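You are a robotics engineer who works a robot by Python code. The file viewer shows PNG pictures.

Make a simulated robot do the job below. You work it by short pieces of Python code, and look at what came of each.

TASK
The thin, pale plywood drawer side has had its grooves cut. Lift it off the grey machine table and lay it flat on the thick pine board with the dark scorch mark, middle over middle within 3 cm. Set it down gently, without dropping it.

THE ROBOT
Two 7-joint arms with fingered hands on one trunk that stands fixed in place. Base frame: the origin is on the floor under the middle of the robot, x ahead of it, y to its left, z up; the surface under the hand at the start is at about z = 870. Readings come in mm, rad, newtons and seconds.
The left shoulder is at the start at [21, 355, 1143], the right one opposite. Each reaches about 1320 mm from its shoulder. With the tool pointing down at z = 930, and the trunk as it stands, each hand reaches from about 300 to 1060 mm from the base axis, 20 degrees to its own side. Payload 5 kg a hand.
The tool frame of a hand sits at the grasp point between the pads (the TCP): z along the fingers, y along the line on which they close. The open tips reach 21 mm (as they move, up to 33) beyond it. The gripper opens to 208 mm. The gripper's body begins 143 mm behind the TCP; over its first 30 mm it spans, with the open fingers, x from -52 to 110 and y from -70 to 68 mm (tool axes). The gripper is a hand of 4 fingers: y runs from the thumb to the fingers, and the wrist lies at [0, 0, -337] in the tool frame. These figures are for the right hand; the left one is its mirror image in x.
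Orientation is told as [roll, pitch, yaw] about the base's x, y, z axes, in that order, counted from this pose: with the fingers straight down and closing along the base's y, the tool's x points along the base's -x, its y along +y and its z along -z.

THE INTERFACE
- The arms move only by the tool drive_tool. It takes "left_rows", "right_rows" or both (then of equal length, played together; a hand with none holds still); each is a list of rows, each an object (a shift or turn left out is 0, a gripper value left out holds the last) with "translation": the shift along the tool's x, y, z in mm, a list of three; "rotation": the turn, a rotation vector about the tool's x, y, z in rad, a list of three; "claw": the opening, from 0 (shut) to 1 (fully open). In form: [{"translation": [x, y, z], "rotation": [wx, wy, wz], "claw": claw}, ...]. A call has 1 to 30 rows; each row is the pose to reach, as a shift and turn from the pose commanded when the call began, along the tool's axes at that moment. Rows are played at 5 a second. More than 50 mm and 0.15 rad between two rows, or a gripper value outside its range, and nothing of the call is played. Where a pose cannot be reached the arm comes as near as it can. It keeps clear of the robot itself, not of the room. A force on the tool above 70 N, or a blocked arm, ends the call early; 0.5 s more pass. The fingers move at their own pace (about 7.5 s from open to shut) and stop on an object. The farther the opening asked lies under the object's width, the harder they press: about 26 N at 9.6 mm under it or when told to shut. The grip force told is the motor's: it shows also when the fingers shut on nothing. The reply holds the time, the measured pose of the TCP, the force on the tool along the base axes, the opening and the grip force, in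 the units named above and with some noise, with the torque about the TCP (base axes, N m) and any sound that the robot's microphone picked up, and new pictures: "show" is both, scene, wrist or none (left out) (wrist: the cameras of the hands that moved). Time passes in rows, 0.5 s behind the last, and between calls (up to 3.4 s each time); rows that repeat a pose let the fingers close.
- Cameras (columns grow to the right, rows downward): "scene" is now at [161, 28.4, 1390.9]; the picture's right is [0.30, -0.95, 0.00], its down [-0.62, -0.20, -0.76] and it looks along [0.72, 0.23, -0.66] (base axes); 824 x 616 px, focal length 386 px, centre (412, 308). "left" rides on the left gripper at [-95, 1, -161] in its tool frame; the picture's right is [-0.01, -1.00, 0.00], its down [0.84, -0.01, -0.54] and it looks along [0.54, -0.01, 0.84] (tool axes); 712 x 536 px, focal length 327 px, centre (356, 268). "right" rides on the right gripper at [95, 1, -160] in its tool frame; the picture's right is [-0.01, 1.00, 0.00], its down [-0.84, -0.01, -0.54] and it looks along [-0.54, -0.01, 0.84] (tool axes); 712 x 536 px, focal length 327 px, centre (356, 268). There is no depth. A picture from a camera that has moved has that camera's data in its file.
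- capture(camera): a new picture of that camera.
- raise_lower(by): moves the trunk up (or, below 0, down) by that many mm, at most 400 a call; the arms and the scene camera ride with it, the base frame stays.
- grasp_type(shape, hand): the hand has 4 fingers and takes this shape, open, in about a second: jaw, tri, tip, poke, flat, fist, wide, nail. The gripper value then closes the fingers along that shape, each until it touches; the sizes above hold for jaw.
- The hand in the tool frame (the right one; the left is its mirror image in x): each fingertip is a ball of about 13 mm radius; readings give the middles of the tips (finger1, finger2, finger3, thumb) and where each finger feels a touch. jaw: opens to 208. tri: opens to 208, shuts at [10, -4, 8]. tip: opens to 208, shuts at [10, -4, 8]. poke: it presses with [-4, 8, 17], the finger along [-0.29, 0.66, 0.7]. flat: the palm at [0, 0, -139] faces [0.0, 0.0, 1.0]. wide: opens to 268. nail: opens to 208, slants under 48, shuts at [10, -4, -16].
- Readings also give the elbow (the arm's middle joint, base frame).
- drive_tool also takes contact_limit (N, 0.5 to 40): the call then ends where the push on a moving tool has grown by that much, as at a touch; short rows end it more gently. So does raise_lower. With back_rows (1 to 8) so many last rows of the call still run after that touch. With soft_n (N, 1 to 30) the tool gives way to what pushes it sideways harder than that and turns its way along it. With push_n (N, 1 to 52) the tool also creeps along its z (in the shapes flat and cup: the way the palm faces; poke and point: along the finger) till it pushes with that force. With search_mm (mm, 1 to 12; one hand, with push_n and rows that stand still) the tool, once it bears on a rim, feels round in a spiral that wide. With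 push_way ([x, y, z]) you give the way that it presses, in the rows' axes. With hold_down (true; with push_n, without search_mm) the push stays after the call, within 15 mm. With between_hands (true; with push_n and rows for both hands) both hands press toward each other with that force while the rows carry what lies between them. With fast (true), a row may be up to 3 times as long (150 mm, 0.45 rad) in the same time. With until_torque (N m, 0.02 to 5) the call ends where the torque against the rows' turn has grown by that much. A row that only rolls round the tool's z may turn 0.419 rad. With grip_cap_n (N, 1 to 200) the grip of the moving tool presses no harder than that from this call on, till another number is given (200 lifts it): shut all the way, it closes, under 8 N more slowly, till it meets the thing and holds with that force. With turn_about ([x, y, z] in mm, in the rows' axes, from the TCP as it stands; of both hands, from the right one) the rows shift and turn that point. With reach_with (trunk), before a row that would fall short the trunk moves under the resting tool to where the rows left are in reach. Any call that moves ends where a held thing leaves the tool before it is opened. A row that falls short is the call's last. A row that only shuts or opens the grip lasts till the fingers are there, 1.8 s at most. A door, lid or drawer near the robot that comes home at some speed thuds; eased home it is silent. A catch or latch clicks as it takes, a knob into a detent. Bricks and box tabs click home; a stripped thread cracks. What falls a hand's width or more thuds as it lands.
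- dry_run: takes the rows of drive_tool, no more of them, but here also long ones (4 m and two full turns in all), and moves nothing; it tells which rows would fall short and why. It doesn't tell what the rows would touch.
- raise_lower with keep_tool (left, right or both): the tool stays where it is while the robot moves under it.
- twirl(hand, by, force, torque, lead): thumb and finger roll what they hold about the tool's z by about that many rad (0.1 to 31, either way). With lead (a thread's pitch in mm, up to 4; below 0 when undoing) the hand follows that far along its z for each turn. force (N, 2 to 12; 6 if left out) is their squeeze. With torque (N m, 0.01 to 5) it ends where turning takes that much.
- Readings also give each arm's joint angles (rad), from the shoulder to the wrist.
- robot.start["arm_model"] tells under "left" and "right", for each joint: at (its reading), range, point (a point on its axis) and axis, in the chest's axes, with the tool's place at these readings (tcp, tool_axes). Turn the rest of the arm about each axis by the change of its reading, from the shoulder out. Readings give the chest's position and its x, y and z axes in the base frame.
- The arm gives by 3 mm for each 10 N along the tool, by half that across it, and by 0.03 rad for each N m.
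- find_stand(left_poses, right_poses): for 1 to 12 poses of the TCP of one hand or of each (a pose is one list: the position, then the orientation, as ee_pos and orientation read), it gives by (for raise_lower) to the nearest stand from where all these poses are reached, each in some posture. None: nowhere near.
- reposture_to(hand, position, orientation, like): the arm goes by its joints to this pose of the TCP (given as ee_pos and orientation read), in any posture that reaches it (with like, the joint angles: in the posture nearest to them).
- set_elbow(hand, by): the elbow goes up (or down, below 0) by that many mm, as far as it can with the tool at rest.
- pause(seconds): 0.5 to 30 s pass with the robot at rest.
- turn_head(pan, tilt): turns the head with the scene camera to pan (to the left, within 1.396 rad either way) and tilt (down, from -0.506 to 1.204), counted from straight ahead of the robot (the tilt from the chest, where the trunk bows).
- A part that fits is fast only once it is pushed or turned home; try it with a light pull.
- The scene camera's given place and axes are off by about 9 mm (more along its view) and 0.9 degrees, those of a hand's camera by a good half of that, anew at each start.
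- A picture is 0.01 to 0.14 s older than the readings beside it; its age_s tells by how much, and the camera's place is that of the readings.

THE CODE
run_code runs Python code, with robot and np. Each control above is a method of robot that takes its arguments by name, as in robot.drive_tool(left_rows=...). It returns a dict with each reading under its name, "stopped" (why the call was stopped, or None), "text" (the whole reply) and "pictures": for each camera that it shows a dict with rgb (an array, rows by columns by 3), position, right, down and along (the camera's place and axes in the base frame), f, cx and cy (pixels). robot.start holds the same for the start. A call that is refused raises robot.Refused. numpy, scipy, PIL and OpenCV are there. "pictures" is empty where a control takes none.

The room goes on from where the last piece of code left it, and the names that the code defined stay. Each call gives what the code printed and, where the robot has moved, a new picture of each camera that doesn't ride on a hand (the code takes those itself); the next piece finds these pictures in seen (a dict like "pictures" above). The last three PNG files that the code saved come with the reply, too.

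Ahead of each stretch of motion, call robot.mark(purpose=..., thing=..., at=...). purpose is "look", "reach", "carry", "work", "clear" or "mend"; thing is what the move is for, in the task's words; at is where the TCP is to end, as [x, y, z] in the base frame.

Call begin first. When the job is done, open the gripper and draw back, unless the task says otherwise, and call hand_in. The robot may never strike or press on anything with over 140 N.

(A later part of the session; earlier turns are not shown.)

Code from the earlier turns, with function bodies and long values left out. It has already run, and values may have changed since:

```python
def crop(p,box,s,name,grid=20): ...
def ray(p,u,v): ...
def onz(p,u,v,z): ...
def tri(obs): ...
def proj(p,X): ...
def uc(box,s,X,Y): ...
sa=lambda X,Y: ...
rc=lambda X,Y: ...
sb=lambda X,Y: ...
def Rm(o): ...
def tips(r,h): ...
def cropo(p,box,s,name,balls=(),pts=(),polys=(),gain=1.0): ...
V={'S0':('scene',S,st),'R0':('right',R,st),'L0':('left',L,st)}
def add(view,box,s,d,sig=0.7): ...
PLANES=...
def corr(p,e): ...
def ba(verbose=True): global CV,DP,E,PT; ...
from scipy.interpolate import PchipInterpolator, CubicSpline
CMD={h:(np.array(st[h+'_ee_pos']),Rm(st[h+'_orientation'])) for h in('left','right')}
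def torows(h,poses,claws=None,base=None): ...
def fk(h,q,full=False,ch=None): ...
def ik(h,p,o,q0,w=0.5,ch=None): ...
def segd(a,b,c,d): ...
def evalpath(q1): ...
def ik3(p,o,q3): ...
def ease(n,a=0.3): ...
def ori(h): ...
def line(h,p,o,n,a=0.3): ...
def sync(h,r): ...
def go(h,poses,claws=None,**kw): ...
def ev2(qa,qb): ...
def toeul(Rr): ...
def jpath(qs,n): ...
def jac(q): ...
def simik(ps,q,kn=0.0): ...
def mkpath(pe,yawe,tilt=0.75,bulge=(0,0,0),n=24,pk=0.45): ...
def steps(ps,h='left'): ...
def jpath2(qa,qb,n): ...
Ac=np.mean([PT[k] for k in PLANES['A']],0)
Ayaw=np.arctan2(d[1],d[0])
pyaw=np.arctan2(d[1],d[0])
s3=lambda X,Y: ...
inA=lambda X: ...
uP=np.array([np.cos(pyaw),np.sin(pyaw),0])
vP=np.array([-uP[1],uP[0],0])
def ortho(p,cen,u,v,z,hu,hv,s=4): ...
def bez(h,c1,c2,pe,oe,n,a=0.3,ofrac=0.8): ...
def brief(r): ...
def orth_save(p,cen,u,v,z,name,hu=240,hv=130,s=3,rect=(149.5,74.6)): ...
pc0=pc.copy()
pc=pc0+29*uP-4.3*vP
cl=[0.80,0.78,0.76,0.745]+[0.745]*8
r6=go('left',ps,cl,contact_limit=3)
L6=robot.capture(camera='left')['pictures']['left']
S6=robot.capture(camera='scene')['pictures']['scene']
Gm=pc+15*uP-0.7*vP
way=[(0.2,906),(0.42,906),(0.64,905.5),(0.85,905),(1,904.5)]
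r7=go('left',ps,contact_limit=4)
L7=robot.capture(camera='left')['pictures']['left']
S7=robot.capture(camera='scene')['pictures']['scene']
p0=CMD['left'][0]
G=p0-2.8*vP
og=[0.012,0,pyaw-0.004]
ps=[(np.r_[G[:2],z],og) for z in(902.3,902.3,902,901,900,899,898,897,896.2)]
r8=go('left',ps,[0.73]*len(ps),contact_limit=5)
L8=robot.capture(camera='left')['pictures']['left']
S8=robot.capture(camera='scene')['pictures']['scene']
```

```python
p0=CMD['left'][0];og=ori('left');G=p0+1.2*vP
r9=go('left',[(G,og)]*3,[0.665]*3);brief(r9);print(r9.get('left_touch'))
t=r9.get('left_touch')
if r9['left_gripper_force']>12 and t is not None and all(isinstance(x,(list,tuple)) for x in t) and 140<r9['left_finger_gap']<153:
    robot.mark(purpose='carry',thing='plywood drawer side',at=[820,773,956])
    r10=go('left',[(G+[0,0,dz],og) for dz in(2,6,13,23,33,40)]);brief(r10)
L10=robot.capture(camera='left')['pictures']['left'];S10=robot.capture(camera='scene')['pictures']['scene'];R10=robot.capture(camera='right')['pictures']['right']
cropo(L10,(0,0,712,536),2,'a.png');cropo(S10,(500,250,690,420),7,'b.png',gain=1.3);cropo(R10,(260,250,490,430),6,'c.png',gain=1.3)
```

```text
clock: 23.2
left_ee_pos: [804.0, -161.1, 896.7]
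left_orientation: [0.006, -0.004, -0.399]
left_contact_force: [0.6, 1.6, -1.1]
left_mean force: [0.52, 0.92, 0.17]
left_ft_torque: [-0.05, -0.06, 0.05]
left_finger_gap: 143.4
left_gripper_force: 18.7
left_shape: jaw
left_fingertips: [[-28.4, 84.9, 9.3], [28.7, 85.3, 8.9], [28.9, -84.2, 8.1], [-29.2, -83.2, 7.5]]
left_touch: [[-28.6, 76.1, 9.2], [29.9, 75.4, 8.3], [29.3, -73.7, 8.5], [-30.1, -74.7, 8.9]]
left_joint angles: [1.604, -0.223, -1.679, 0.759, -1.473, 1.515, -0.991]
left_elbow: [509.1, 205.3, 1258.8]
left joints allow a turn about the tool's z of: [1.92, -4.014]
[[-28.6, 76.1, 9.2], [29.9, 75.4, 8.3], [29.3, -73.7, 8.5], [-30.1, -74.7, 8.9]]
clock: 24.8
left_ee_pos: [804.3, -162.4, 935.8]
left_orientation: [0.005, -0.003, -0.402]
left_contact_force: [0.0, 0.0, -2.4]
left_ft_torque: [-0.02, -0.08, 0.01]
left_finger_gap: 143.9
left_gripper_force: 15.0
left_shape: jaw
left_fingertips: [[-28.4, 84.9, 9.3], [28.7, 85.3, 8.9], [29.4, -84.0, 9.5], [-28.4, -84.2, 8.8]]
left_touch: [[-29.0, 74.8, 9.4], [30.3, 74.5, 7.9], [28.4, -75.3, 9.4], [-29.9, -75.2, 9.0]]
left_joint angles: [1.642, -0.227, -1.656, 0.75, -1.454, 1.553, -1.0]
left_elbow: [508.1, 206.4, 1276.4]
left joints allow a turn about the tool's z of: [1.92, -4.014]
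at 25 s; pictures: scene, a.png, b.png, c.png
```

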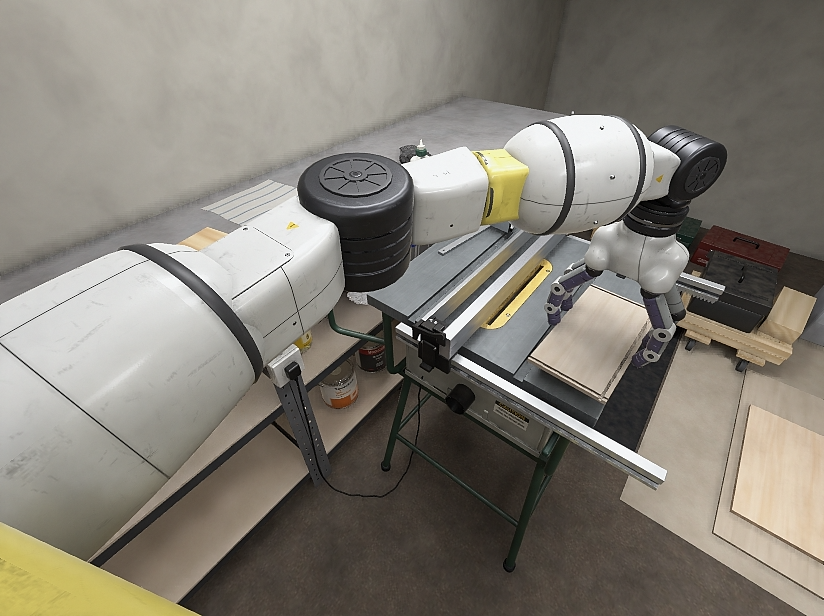

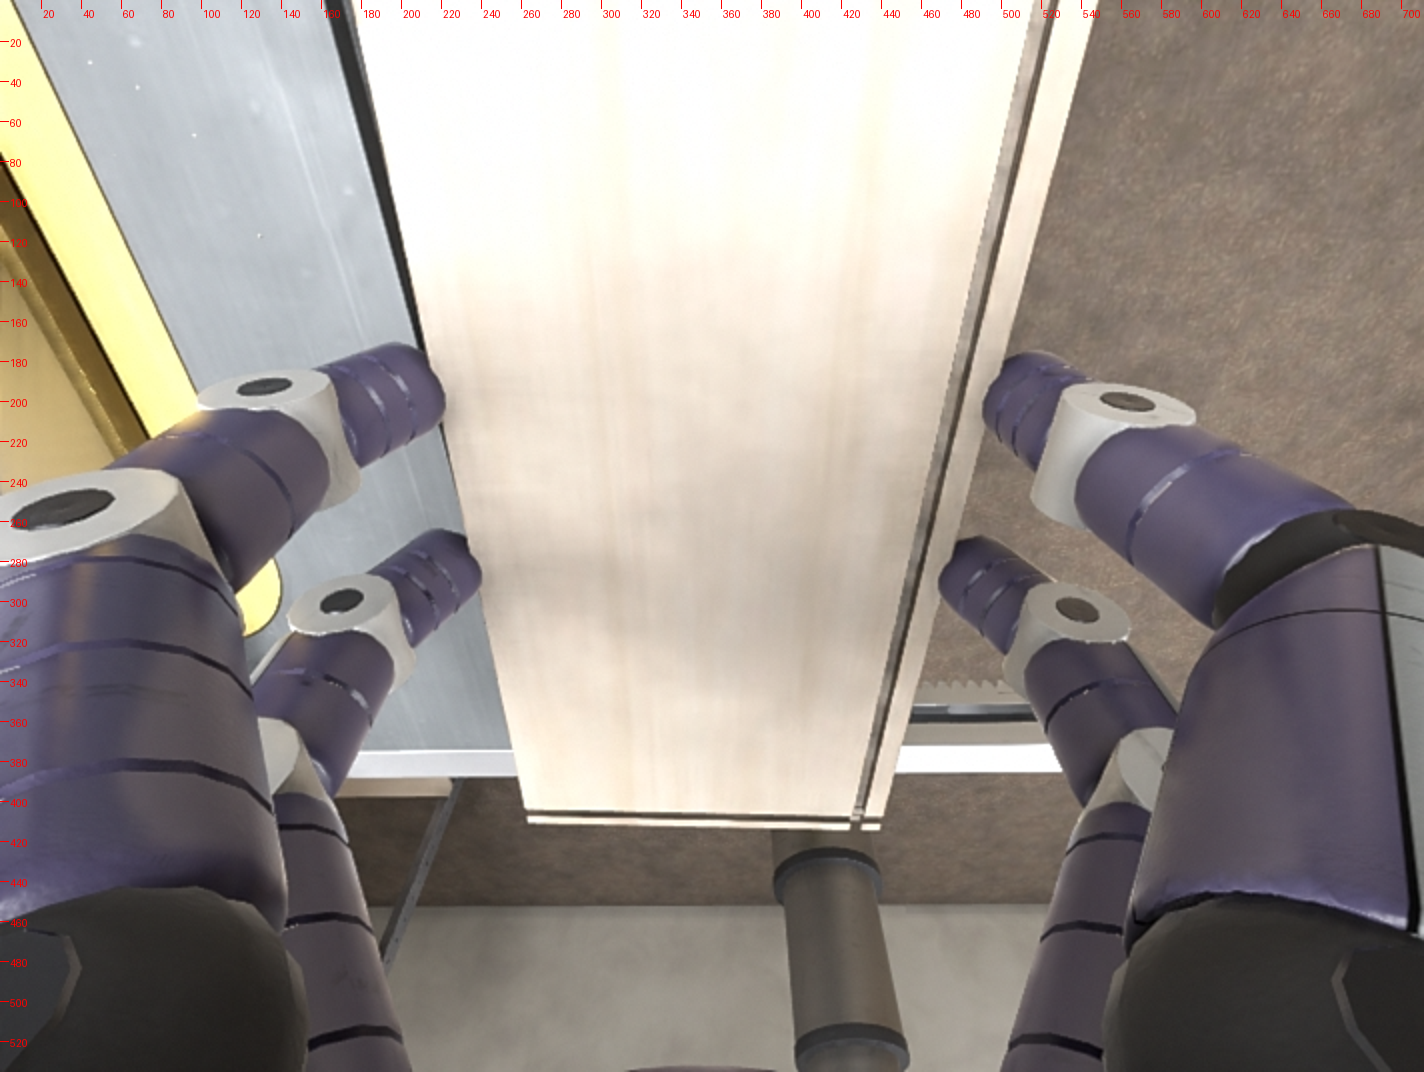

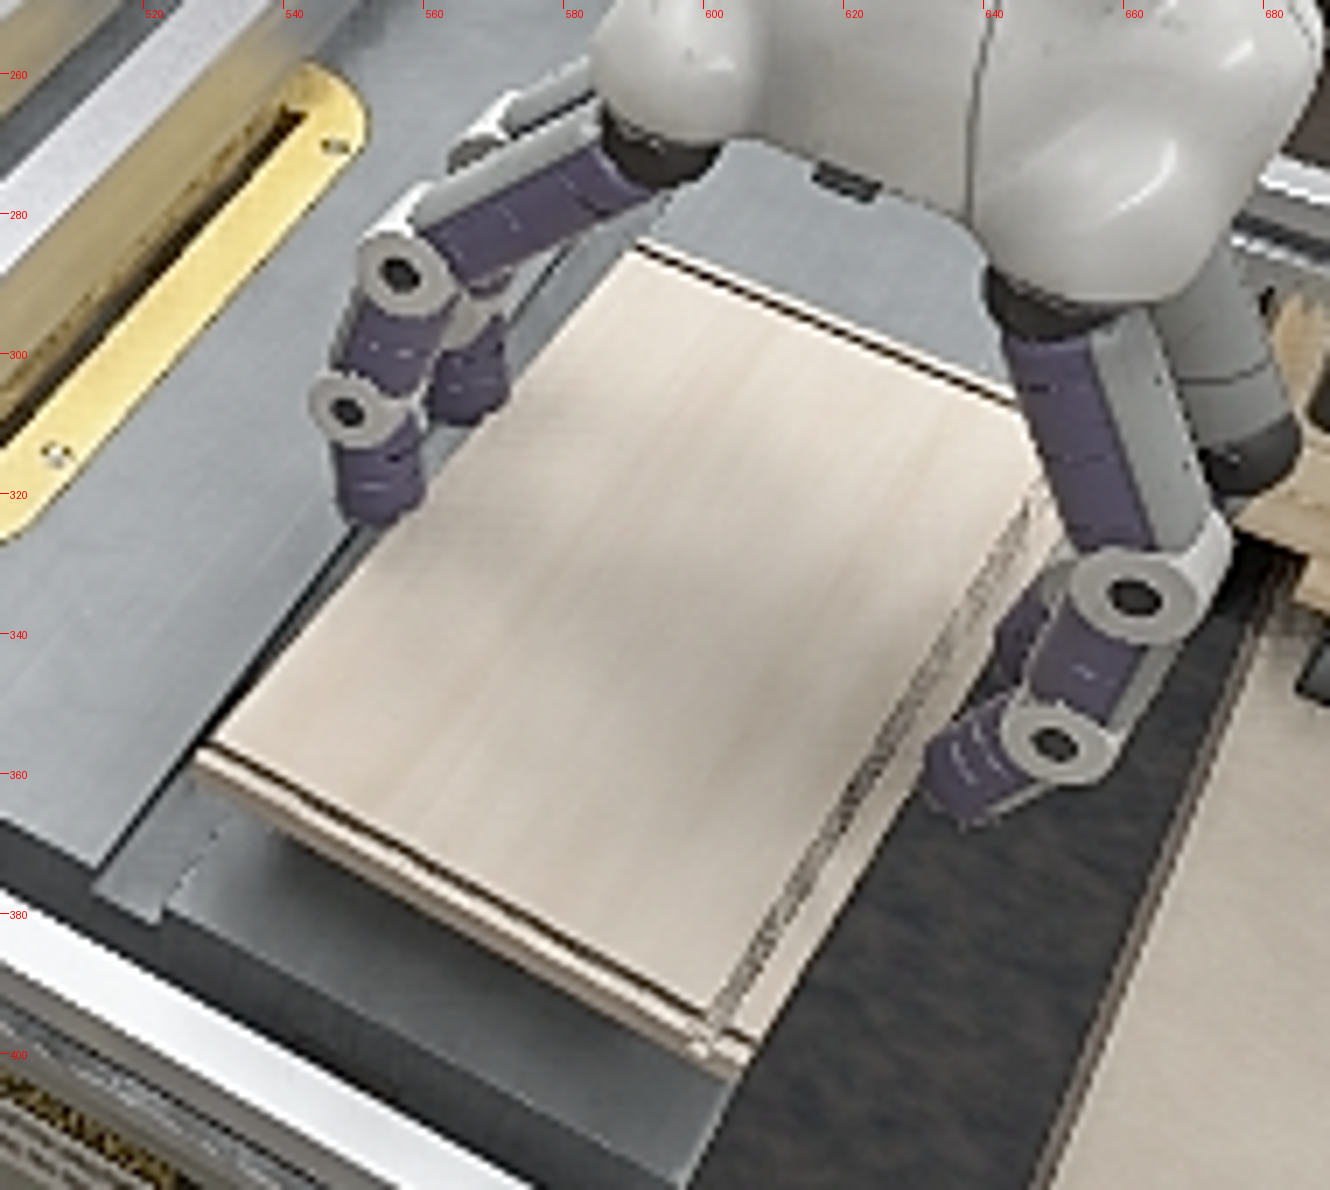

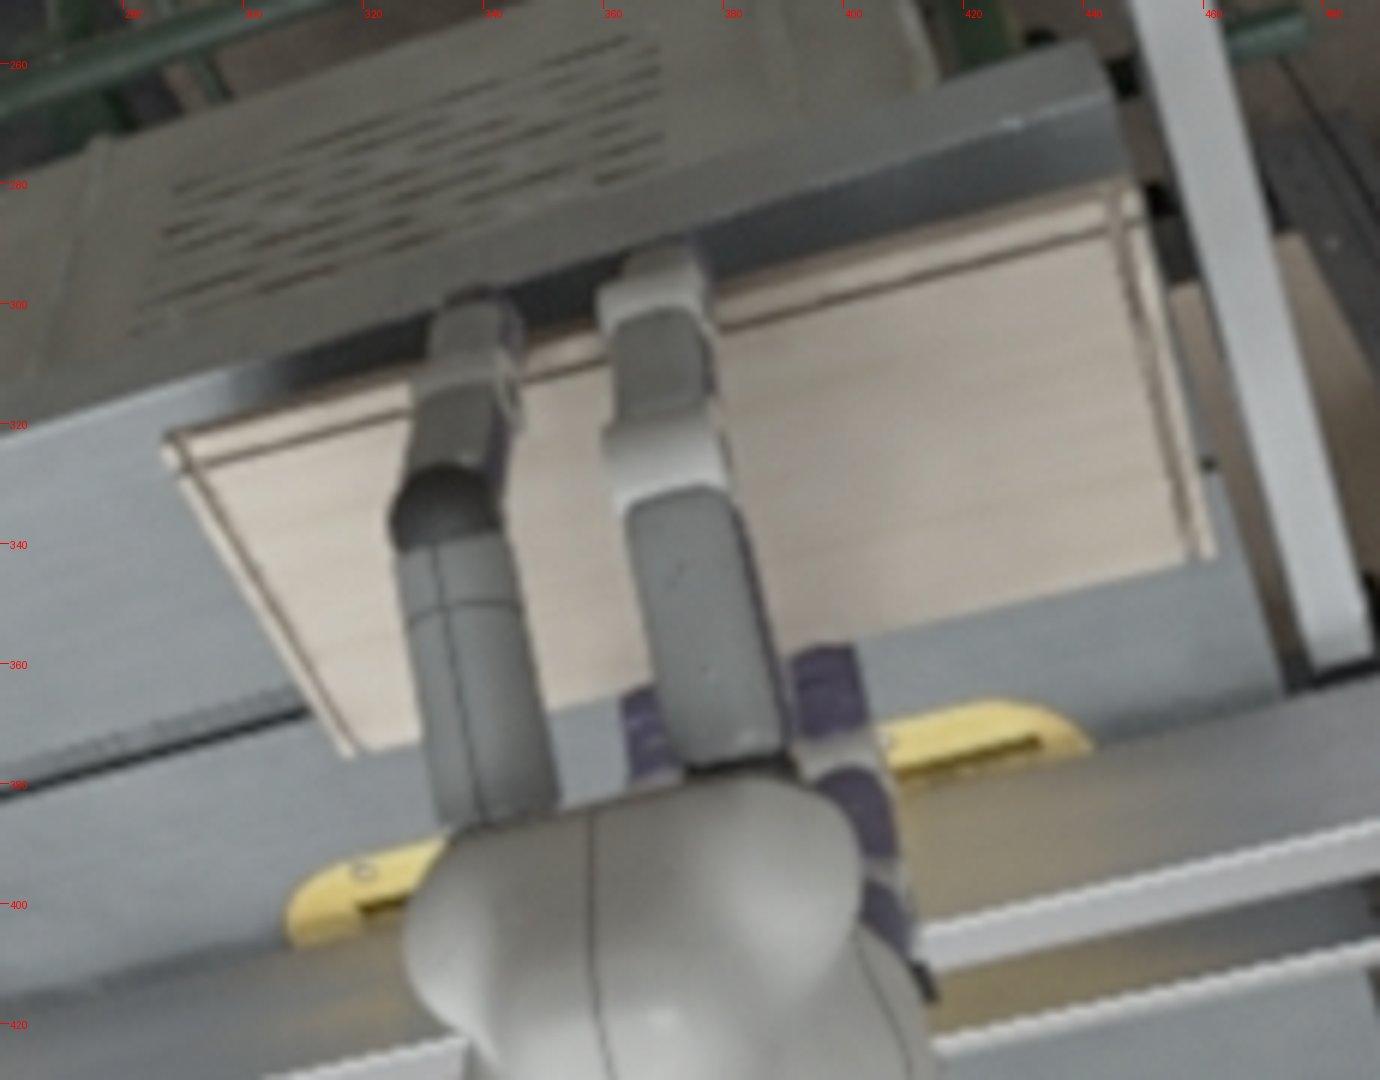

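```python
cS,cR,cL=corr(S10,E[0]),corr(R10,E[2]),corr(L10,E[1])
a=lambda X,Y:(cS,*uc((500,250),7,X,Y));b=lambda X,Y:(cR,*uc((260,250),6,X,Y));l=lambda X,Y:(cL,*uc((0,0),2,X,Y))
Cn=[tri(o) for o in([a(195,751),b(1217,556),l(528,824)],[a(747,1055),b(1139,191),l(879,831)],[b(160,447),b(160,447)][:1]+[a(1140,450)],[a(641,237),b(342,758)])]
Tp=np.array(r10['left_ee_pos']);TR=Rm(r10['left_orientation'])
for x,e in Cn:print(x,np.round(e,1),TR.T@(x-Tp))
cen_t=TR.T@((Cn[1][0]+Cn[3][0])/2-Tp);print('centre in tool',cen_t)
op=[0.006,0,Ayaw]
T=Ac-Rm(op)@np.r_[cen_t[:2],0];print(T)
p0=CMD['left'][0]
W=np.array([p0,p0+[-3,8,45],p0+[-10,70,95],[785,100,1052],[785,330,1055],[800,570,1052],[T[0]-4,T[1]-45,1036],[T[0],T[1],1010]])
sl=np.r_[0,np.cumsum(np.linalg.norm(np.diff(W,axis=0),axis=1))];f=PchipInterpolator(sl/sl[-1],W)
o0=ori('left');ps=[]
for s in ease(30,0.24):
    w=np.clip((s-0.05)/0.92,0,1);w=0.5*w+0.5*w*w*(3-2*w);ps.append((f(s),o0+(np.array(op)-o0)*w))
d=robot.dry_run(left_rows=torows('left',ps))['text'];print(steps(ps),d)
if d.startswith('every row') and abs(cen_t[0]-15)<8:
    robot.mark(purpose='carry',thing='plywood drawer side',at=[float(T[0]),float(T[1]),956])
    r11=go('left',ps,[0.648]*30);brief(r11)
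    L11=robot.capture(camera='left')['pictures']['left'];S11=robot.capture(camera='scene')['pictures']['scene']
    Ap=[PT[k] for k in('A1','A2','A4','A3')];Bp=[PT[k] for k in PLANES['B']]
    cropo(corr(L11,E[1]),(0,0,712,536),2,'a.png',polys=[Ap,Bp],pts=[[909.4,684,970.8]]);cropo(corr(S11,E[0]),(110,150,350,330),6,'b.png',polys=[Ap,Bp])
```

```text
[685.2 -27.6 927.8] [0.9 1.1 0.7] [162.3  77.4   7.9]
[ 625.4 -165.6  928.2] [1.6 2.  1.5] [163.4 -73.    6.7]
[ 892.4 -287.8  931.9] [2.3 2.3] [-130.2  -81.     3.9]
[ 959.1 -147.7  928.2] [0.7 0.7] [-136.7   74.     8.4]
centre in tool [13.4  0.5  7.5]
[820.2 771.3 938.2]
(np.float64(45.6), 0.107) every row is in reach
left fingertips at the last pose, as now bent (base frame): [[746.0, 815.0, 992.0], [736.0, 758.0, 992.0], [902.0, 728.0, 992.0], [913.0, 785.0, 991.0]]
clock: 31.2
left_ee_pos: [824.3, 773.1, 1000.2]
left_orientation: [0.005, 0.009, 1.396]
left_contact_force: [0.8, 0.0, -2.5]
left_ft_torque: [0.07, 0.0, 0.0]
left_finger_gap: 143.4
left_gripper_force: 22.8
left_shape: jaw
left_fingertips: [[-28.4, 84.9, 9.3], [28.7, 85.3, 8.9], [29.4, -84.0, 9.5], [-28.4, -84.2, 8.8]]
left_touch: [[-28.8, 74.6, 8.5], [30.6, 76.5, 9.1], [28.9, -74.3, 9.2], [-30.4, -75.9, 9.3]]
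left_joint angles: [1.763, 0.908, -1.733, 0.906, -1.464, 1.644, -0.183]
left_elbow: [359.9, 731.8, 1302.6]
left joints allow a turn about the tool's z of: [2.793, -3.142]
at 31 s; pictures: scene, a.png, b.png
```

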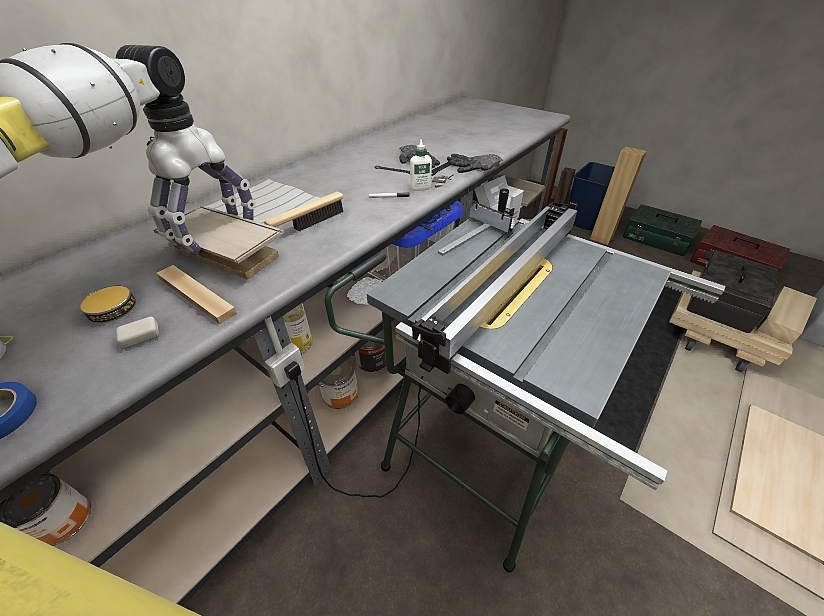

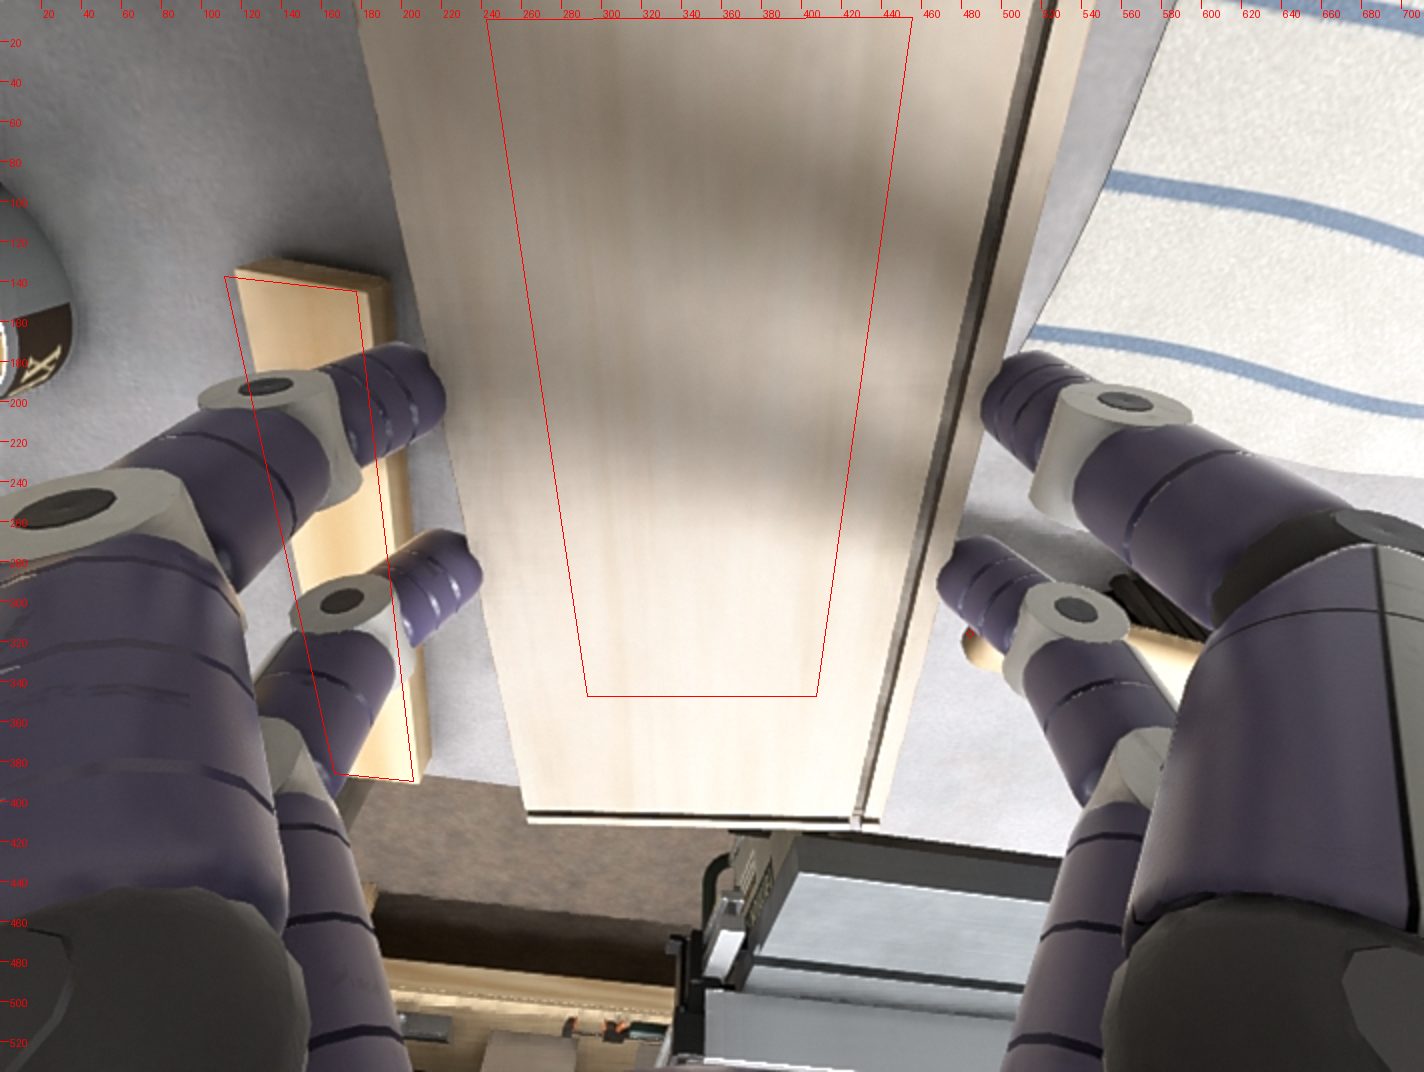

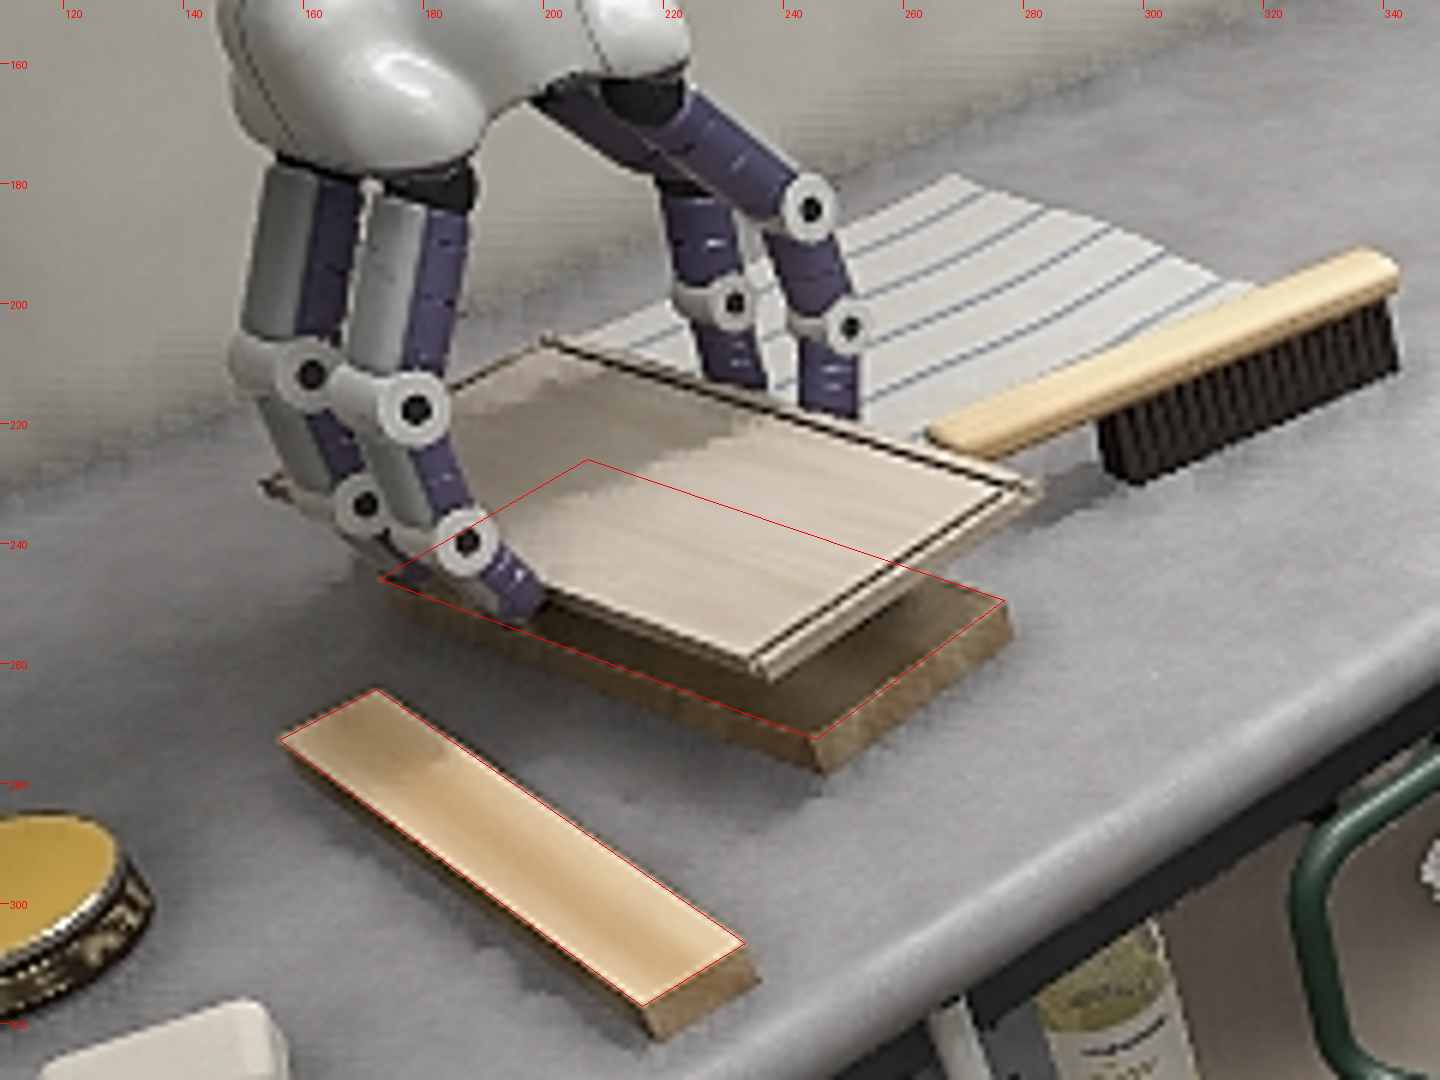

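```python
V['L11']=('left',L11,r11)
add('L11',(0,0),2,{'B1':(234,271),'B2':(368,290),'B3':(419,784)})
PLANES['A']=['A1','A2','A3','A4'];PLANES['AB']=['A1','B3']
ba(False)
Ac=np.mean([PT[k] for k in PLANES['A']],0);d=PT['A3']+PT['A4']-PT['A1']-PT['A2'];Ayaw=np.arctan2(d[1],d[0]);print(Ac,Ayaw,PT['B1'],PT['B2'])
sync('left',r11);op=[0.007,0,Ayaw]
T=Ac-Rm(op)@np.r_[cen_t[:2],0]+np.array([1.5,1.5,0]);p0=CMD['left'][0];print(T)
zs=[997,992.5,987.5,982.5,977.5,972.5,968,964.5,962,960,958.5,957,955.8,954.6,953.4,952.2,951,949.8,948.6,947.4]
o0=ori('left')
ps=[(np.r_[p0[:2]+(T[:2]-p0[:2])*min(1,(i+1)/5),z],o0+(np.array(op)-o0)*min(1,(i+1)/5)) for i,z in enumerate(zs)]
robot.mark(purpose='carry',thing='plywood drawer side',at=[float(T[0]),float(T[1]),954])
r12=go('left',ps,contact_limit=4);brief(r12)
L12=robot.capture(camera='left')['pictures']['left'];S12=robot.capture(camera='scene')['pictures']['scene']
Ap=[PT[k] for k in('A1','A2','A4','A3')];Bp=[PT[k] for k in PLANES['B']]
cropo(corr(L12,E[1]),(0,0,712,536),2,'a.png',polys=[Ap,Bp]);cropo(corr(S12,E[0]),(110,150,350,330),6,'b.png',gain=1.3)
```

```text
[820.  758.5 937.9] 1.3999588517550743 [680.1 846.9 937.7] [720.2 834.4 937.8]
[824.3 773.  937.9]
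clock: 34.9
left_ee_pos: [824.3, 771.8, 955.7]
left_orientation: [0.006, 0.004, 1.405]
left_contact_force: [-1.5, 0.4, 0.1]
left_ft_torque: [0.07, -0.02, -0.04]
left_finger_gap: 143.4
left_gripper_force: 23.9
left_shape: jaw
left_fingertips: [[-28.4, 84.9, 9.3], [28.7, 85.3, 8.9], [29.4, -84.0, 9.5], [-28.4, -84.2, 8.8]]
left_touch: [[-28.3, 74.5, 9.4], [29.2, 76.1, 9.1], [29.2, -73.3, 8.8], [-29.4, -73.8, 9.1]]
left_joint angles: [1.71, 0.918, -1.731, 0.93, -1.471, 1.587, -0.162]
left_elbow: [357.4, 739.7, 1283.8]
left joints allow a turn about the tool's z of: [2.793, -3.142]
stopped in row 16 (left hand): the force on the tool changed by as much as was asked; the commanded pose now lies on the row's line, as far along as the tool got
at 35 s; pictures: scene, a.png, b.png
```

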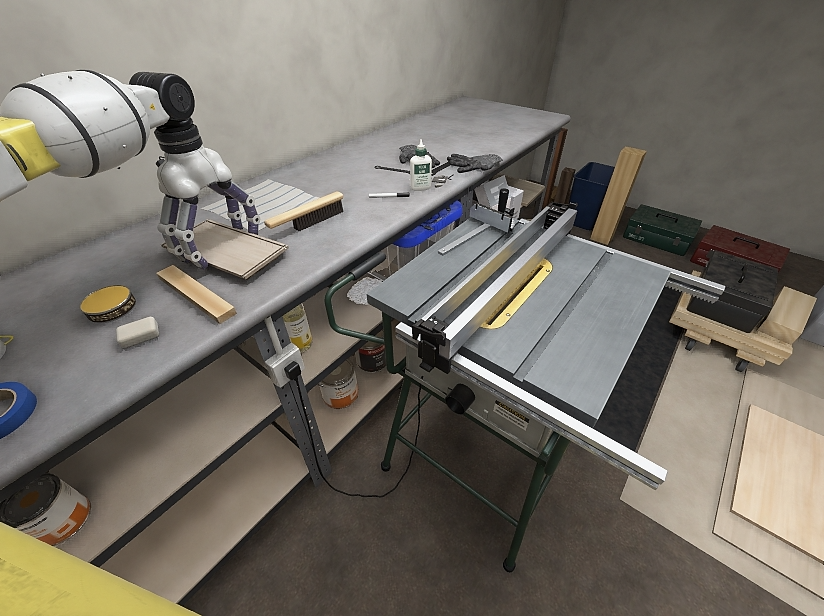

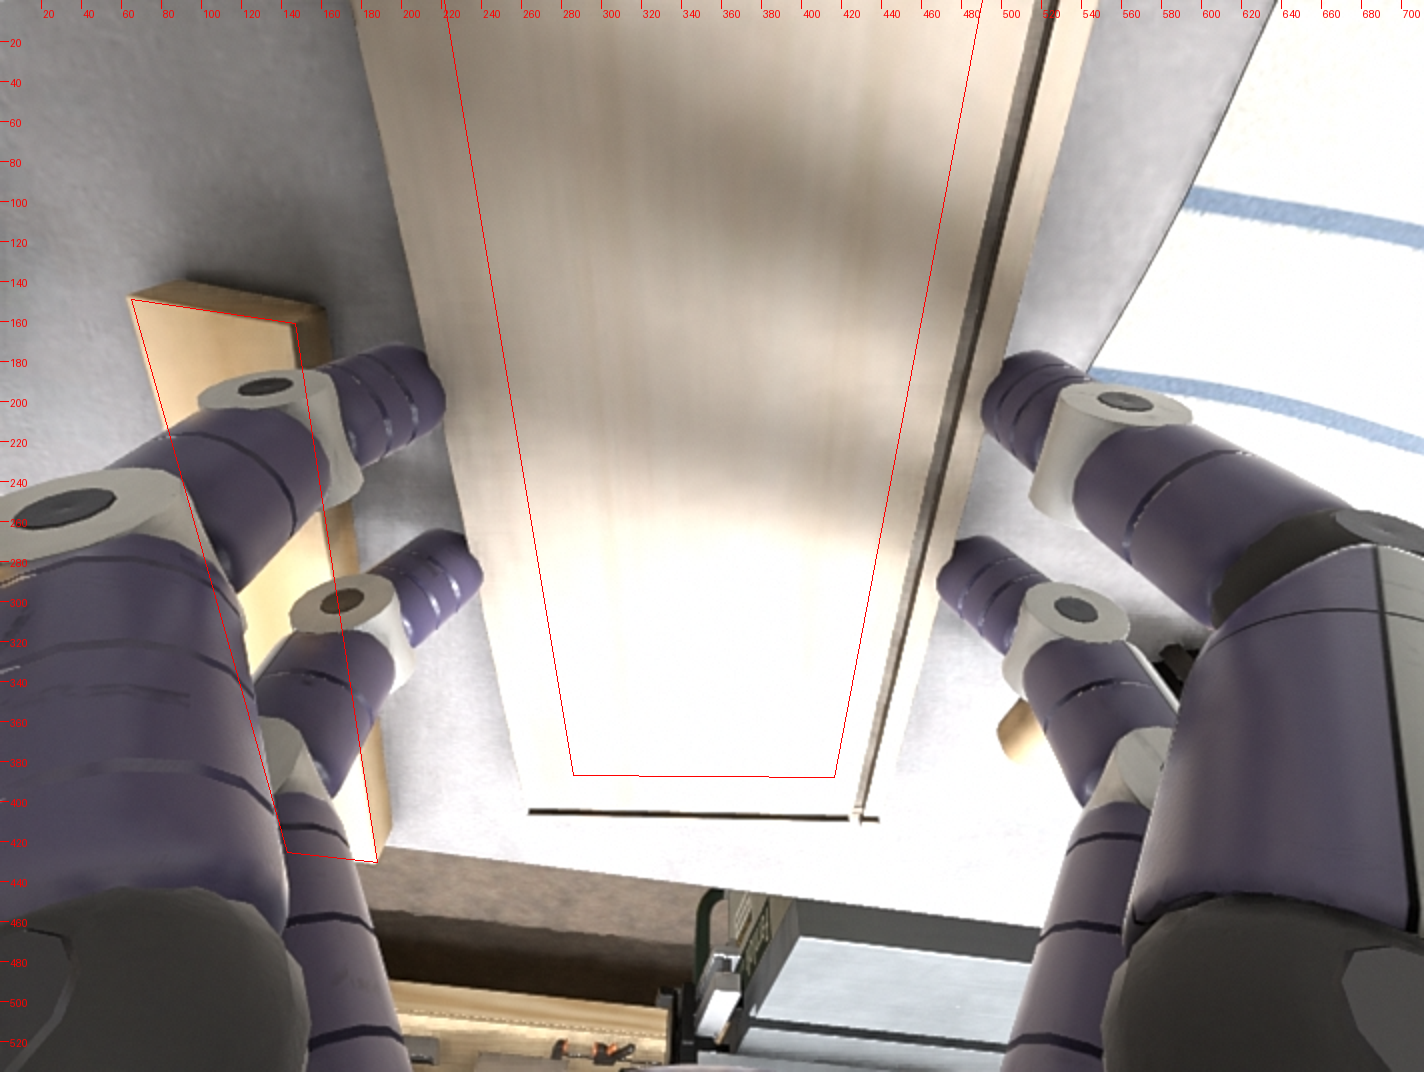

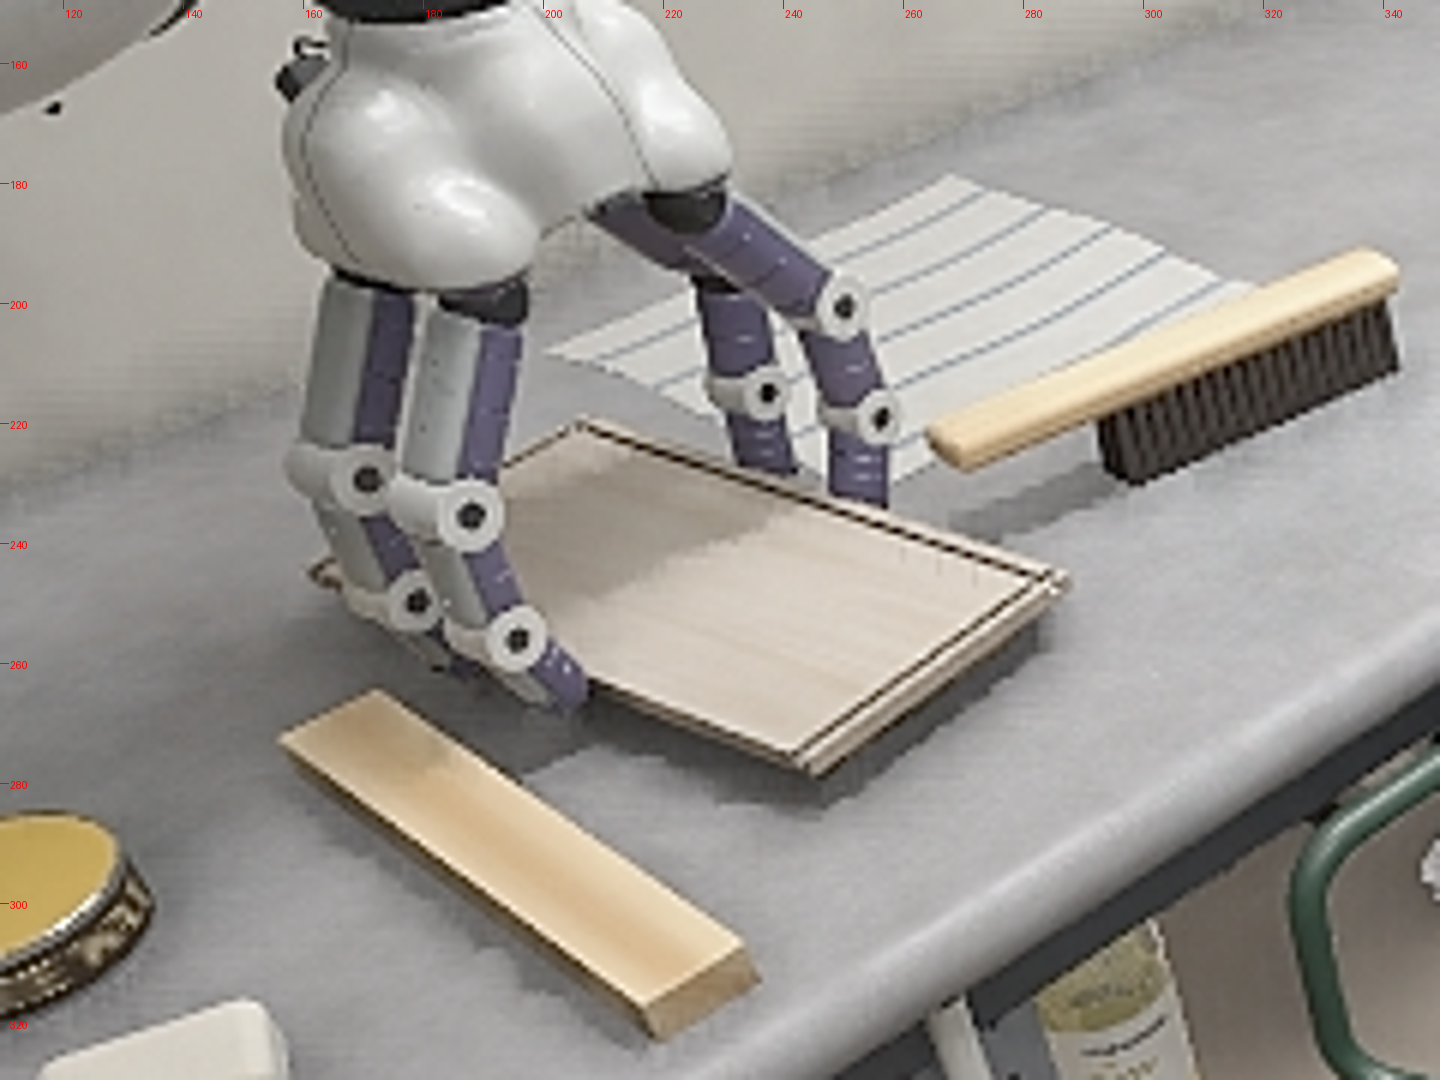

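```python
p0=CMD['left'][0];o0=ori('left')
pe=[640,660,1170]
robot.mark(purpose='clear',thing='plywood drawer side',at=pe)
r13=go('left',[(p0,o0)],[0.80]);brief(r13)
if r13['left_finger_gap']>160 and not r13.get('left_touch'):
    ps=bez('left',p0+[0,0,150],p0+[-20,-10,190],pe,[0,0,1.1],16,ofrac=1.0)
    ps=[(p,o0+(np.array([0,0,1.1])-o0)*np.clip(np.linalg.norm(p[:2]-p0[:2])/np.linalg.norm(np.array(pe[:2])-p0[:2]),0,1)) for p,o in ps]
    print(steps(ps),[ (p-p0).round(1).tolist() for p,o in ps[:6]])
    r14=go('left',ps);brief(r14)
S14=robot.capture(camera='scene')['pictures']['scene'];L14=robot.capture(camera='left')['pictures']['left']
cropo(corr(S14,E[0]),(110,150,350,330),6,'a.png');cropo(corr(L14,E[1]),(0,0,712,536),2,'b.png',polys=[Ap,Bp])
uA=np.array([np.cos(Ayaw),np.sin(Ayaw),0]);orth_save(corr(S14,E[0]),Ac,uA,np.array([-uA[1],uA[0],0]),948.5,'c.png')
```

```text
clock: 36.0
left_ee_pos: [824.3, 771.8, 955.7]
left_orientation: [0.006, 0.004, 1.405]
left_contact_force: [0.0, 0.0, 0.2]
left_mean force: [-0.02, -0.2, -0.02]
left_ft_torque: [0.02, -0.01, -0.01]
left_finger_gap: 168.4
left_gripper_force: 0.0
left_shape: jaw
left_fingertips: [[-29.2, 96.5, 9.0], [29.1, 96.4, 9.4], [28.9, -96.2, 8.8], [-28.8, -96.4, 9.6]]
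left_joint angles: [1.71, 0.918, -1.731, 0.93, -1.471, 1.588, -0.162]
left_elbow: [357.4, 739.7, 1283.8]
left joints allow a turn about the tool's z of: [2.793, -3.142]
(np.float64(31.7), 0.043) [[-0.0, -0.0, 1.2], [-0.0, -0.0, 8.8], [-0.2, -0.1, 25.7], [-1.2, -0.6, 51.5], [-4.0, -2.2, 82.4], [-10.2, -5.8, 113.3]]
clock: 39.7
left_ee_pos: [641.2, 658.9, 1169.9]
left_orientation: [0.0, -0.008, 1.096]
left_contact_force: [-0.2, -0.1, 0.6]
left_ft_torque: [-0.05, 0.03, 0.02]
left_finger_gap: 168.5
left_gripper_force: 0.1
left_shape: jaw
left_fingertips: [[-29.2, 96.5, 9.0], [29.1, 96.4, 9.4], [28.9, -96.2, 8.8], [-28.8, -96.4, 9.6]]
left_joint angles: [2.011, 1.182, -1.62, 1.597, -1.395, 1.923, -0.033]
left_elbow: [226.2, 812.8, 1339.6]
left joints allow a turn about the tool's z of: [2.967, -2.967]
at 40 s; pictures: scene, a.png, b.png, c.png
```

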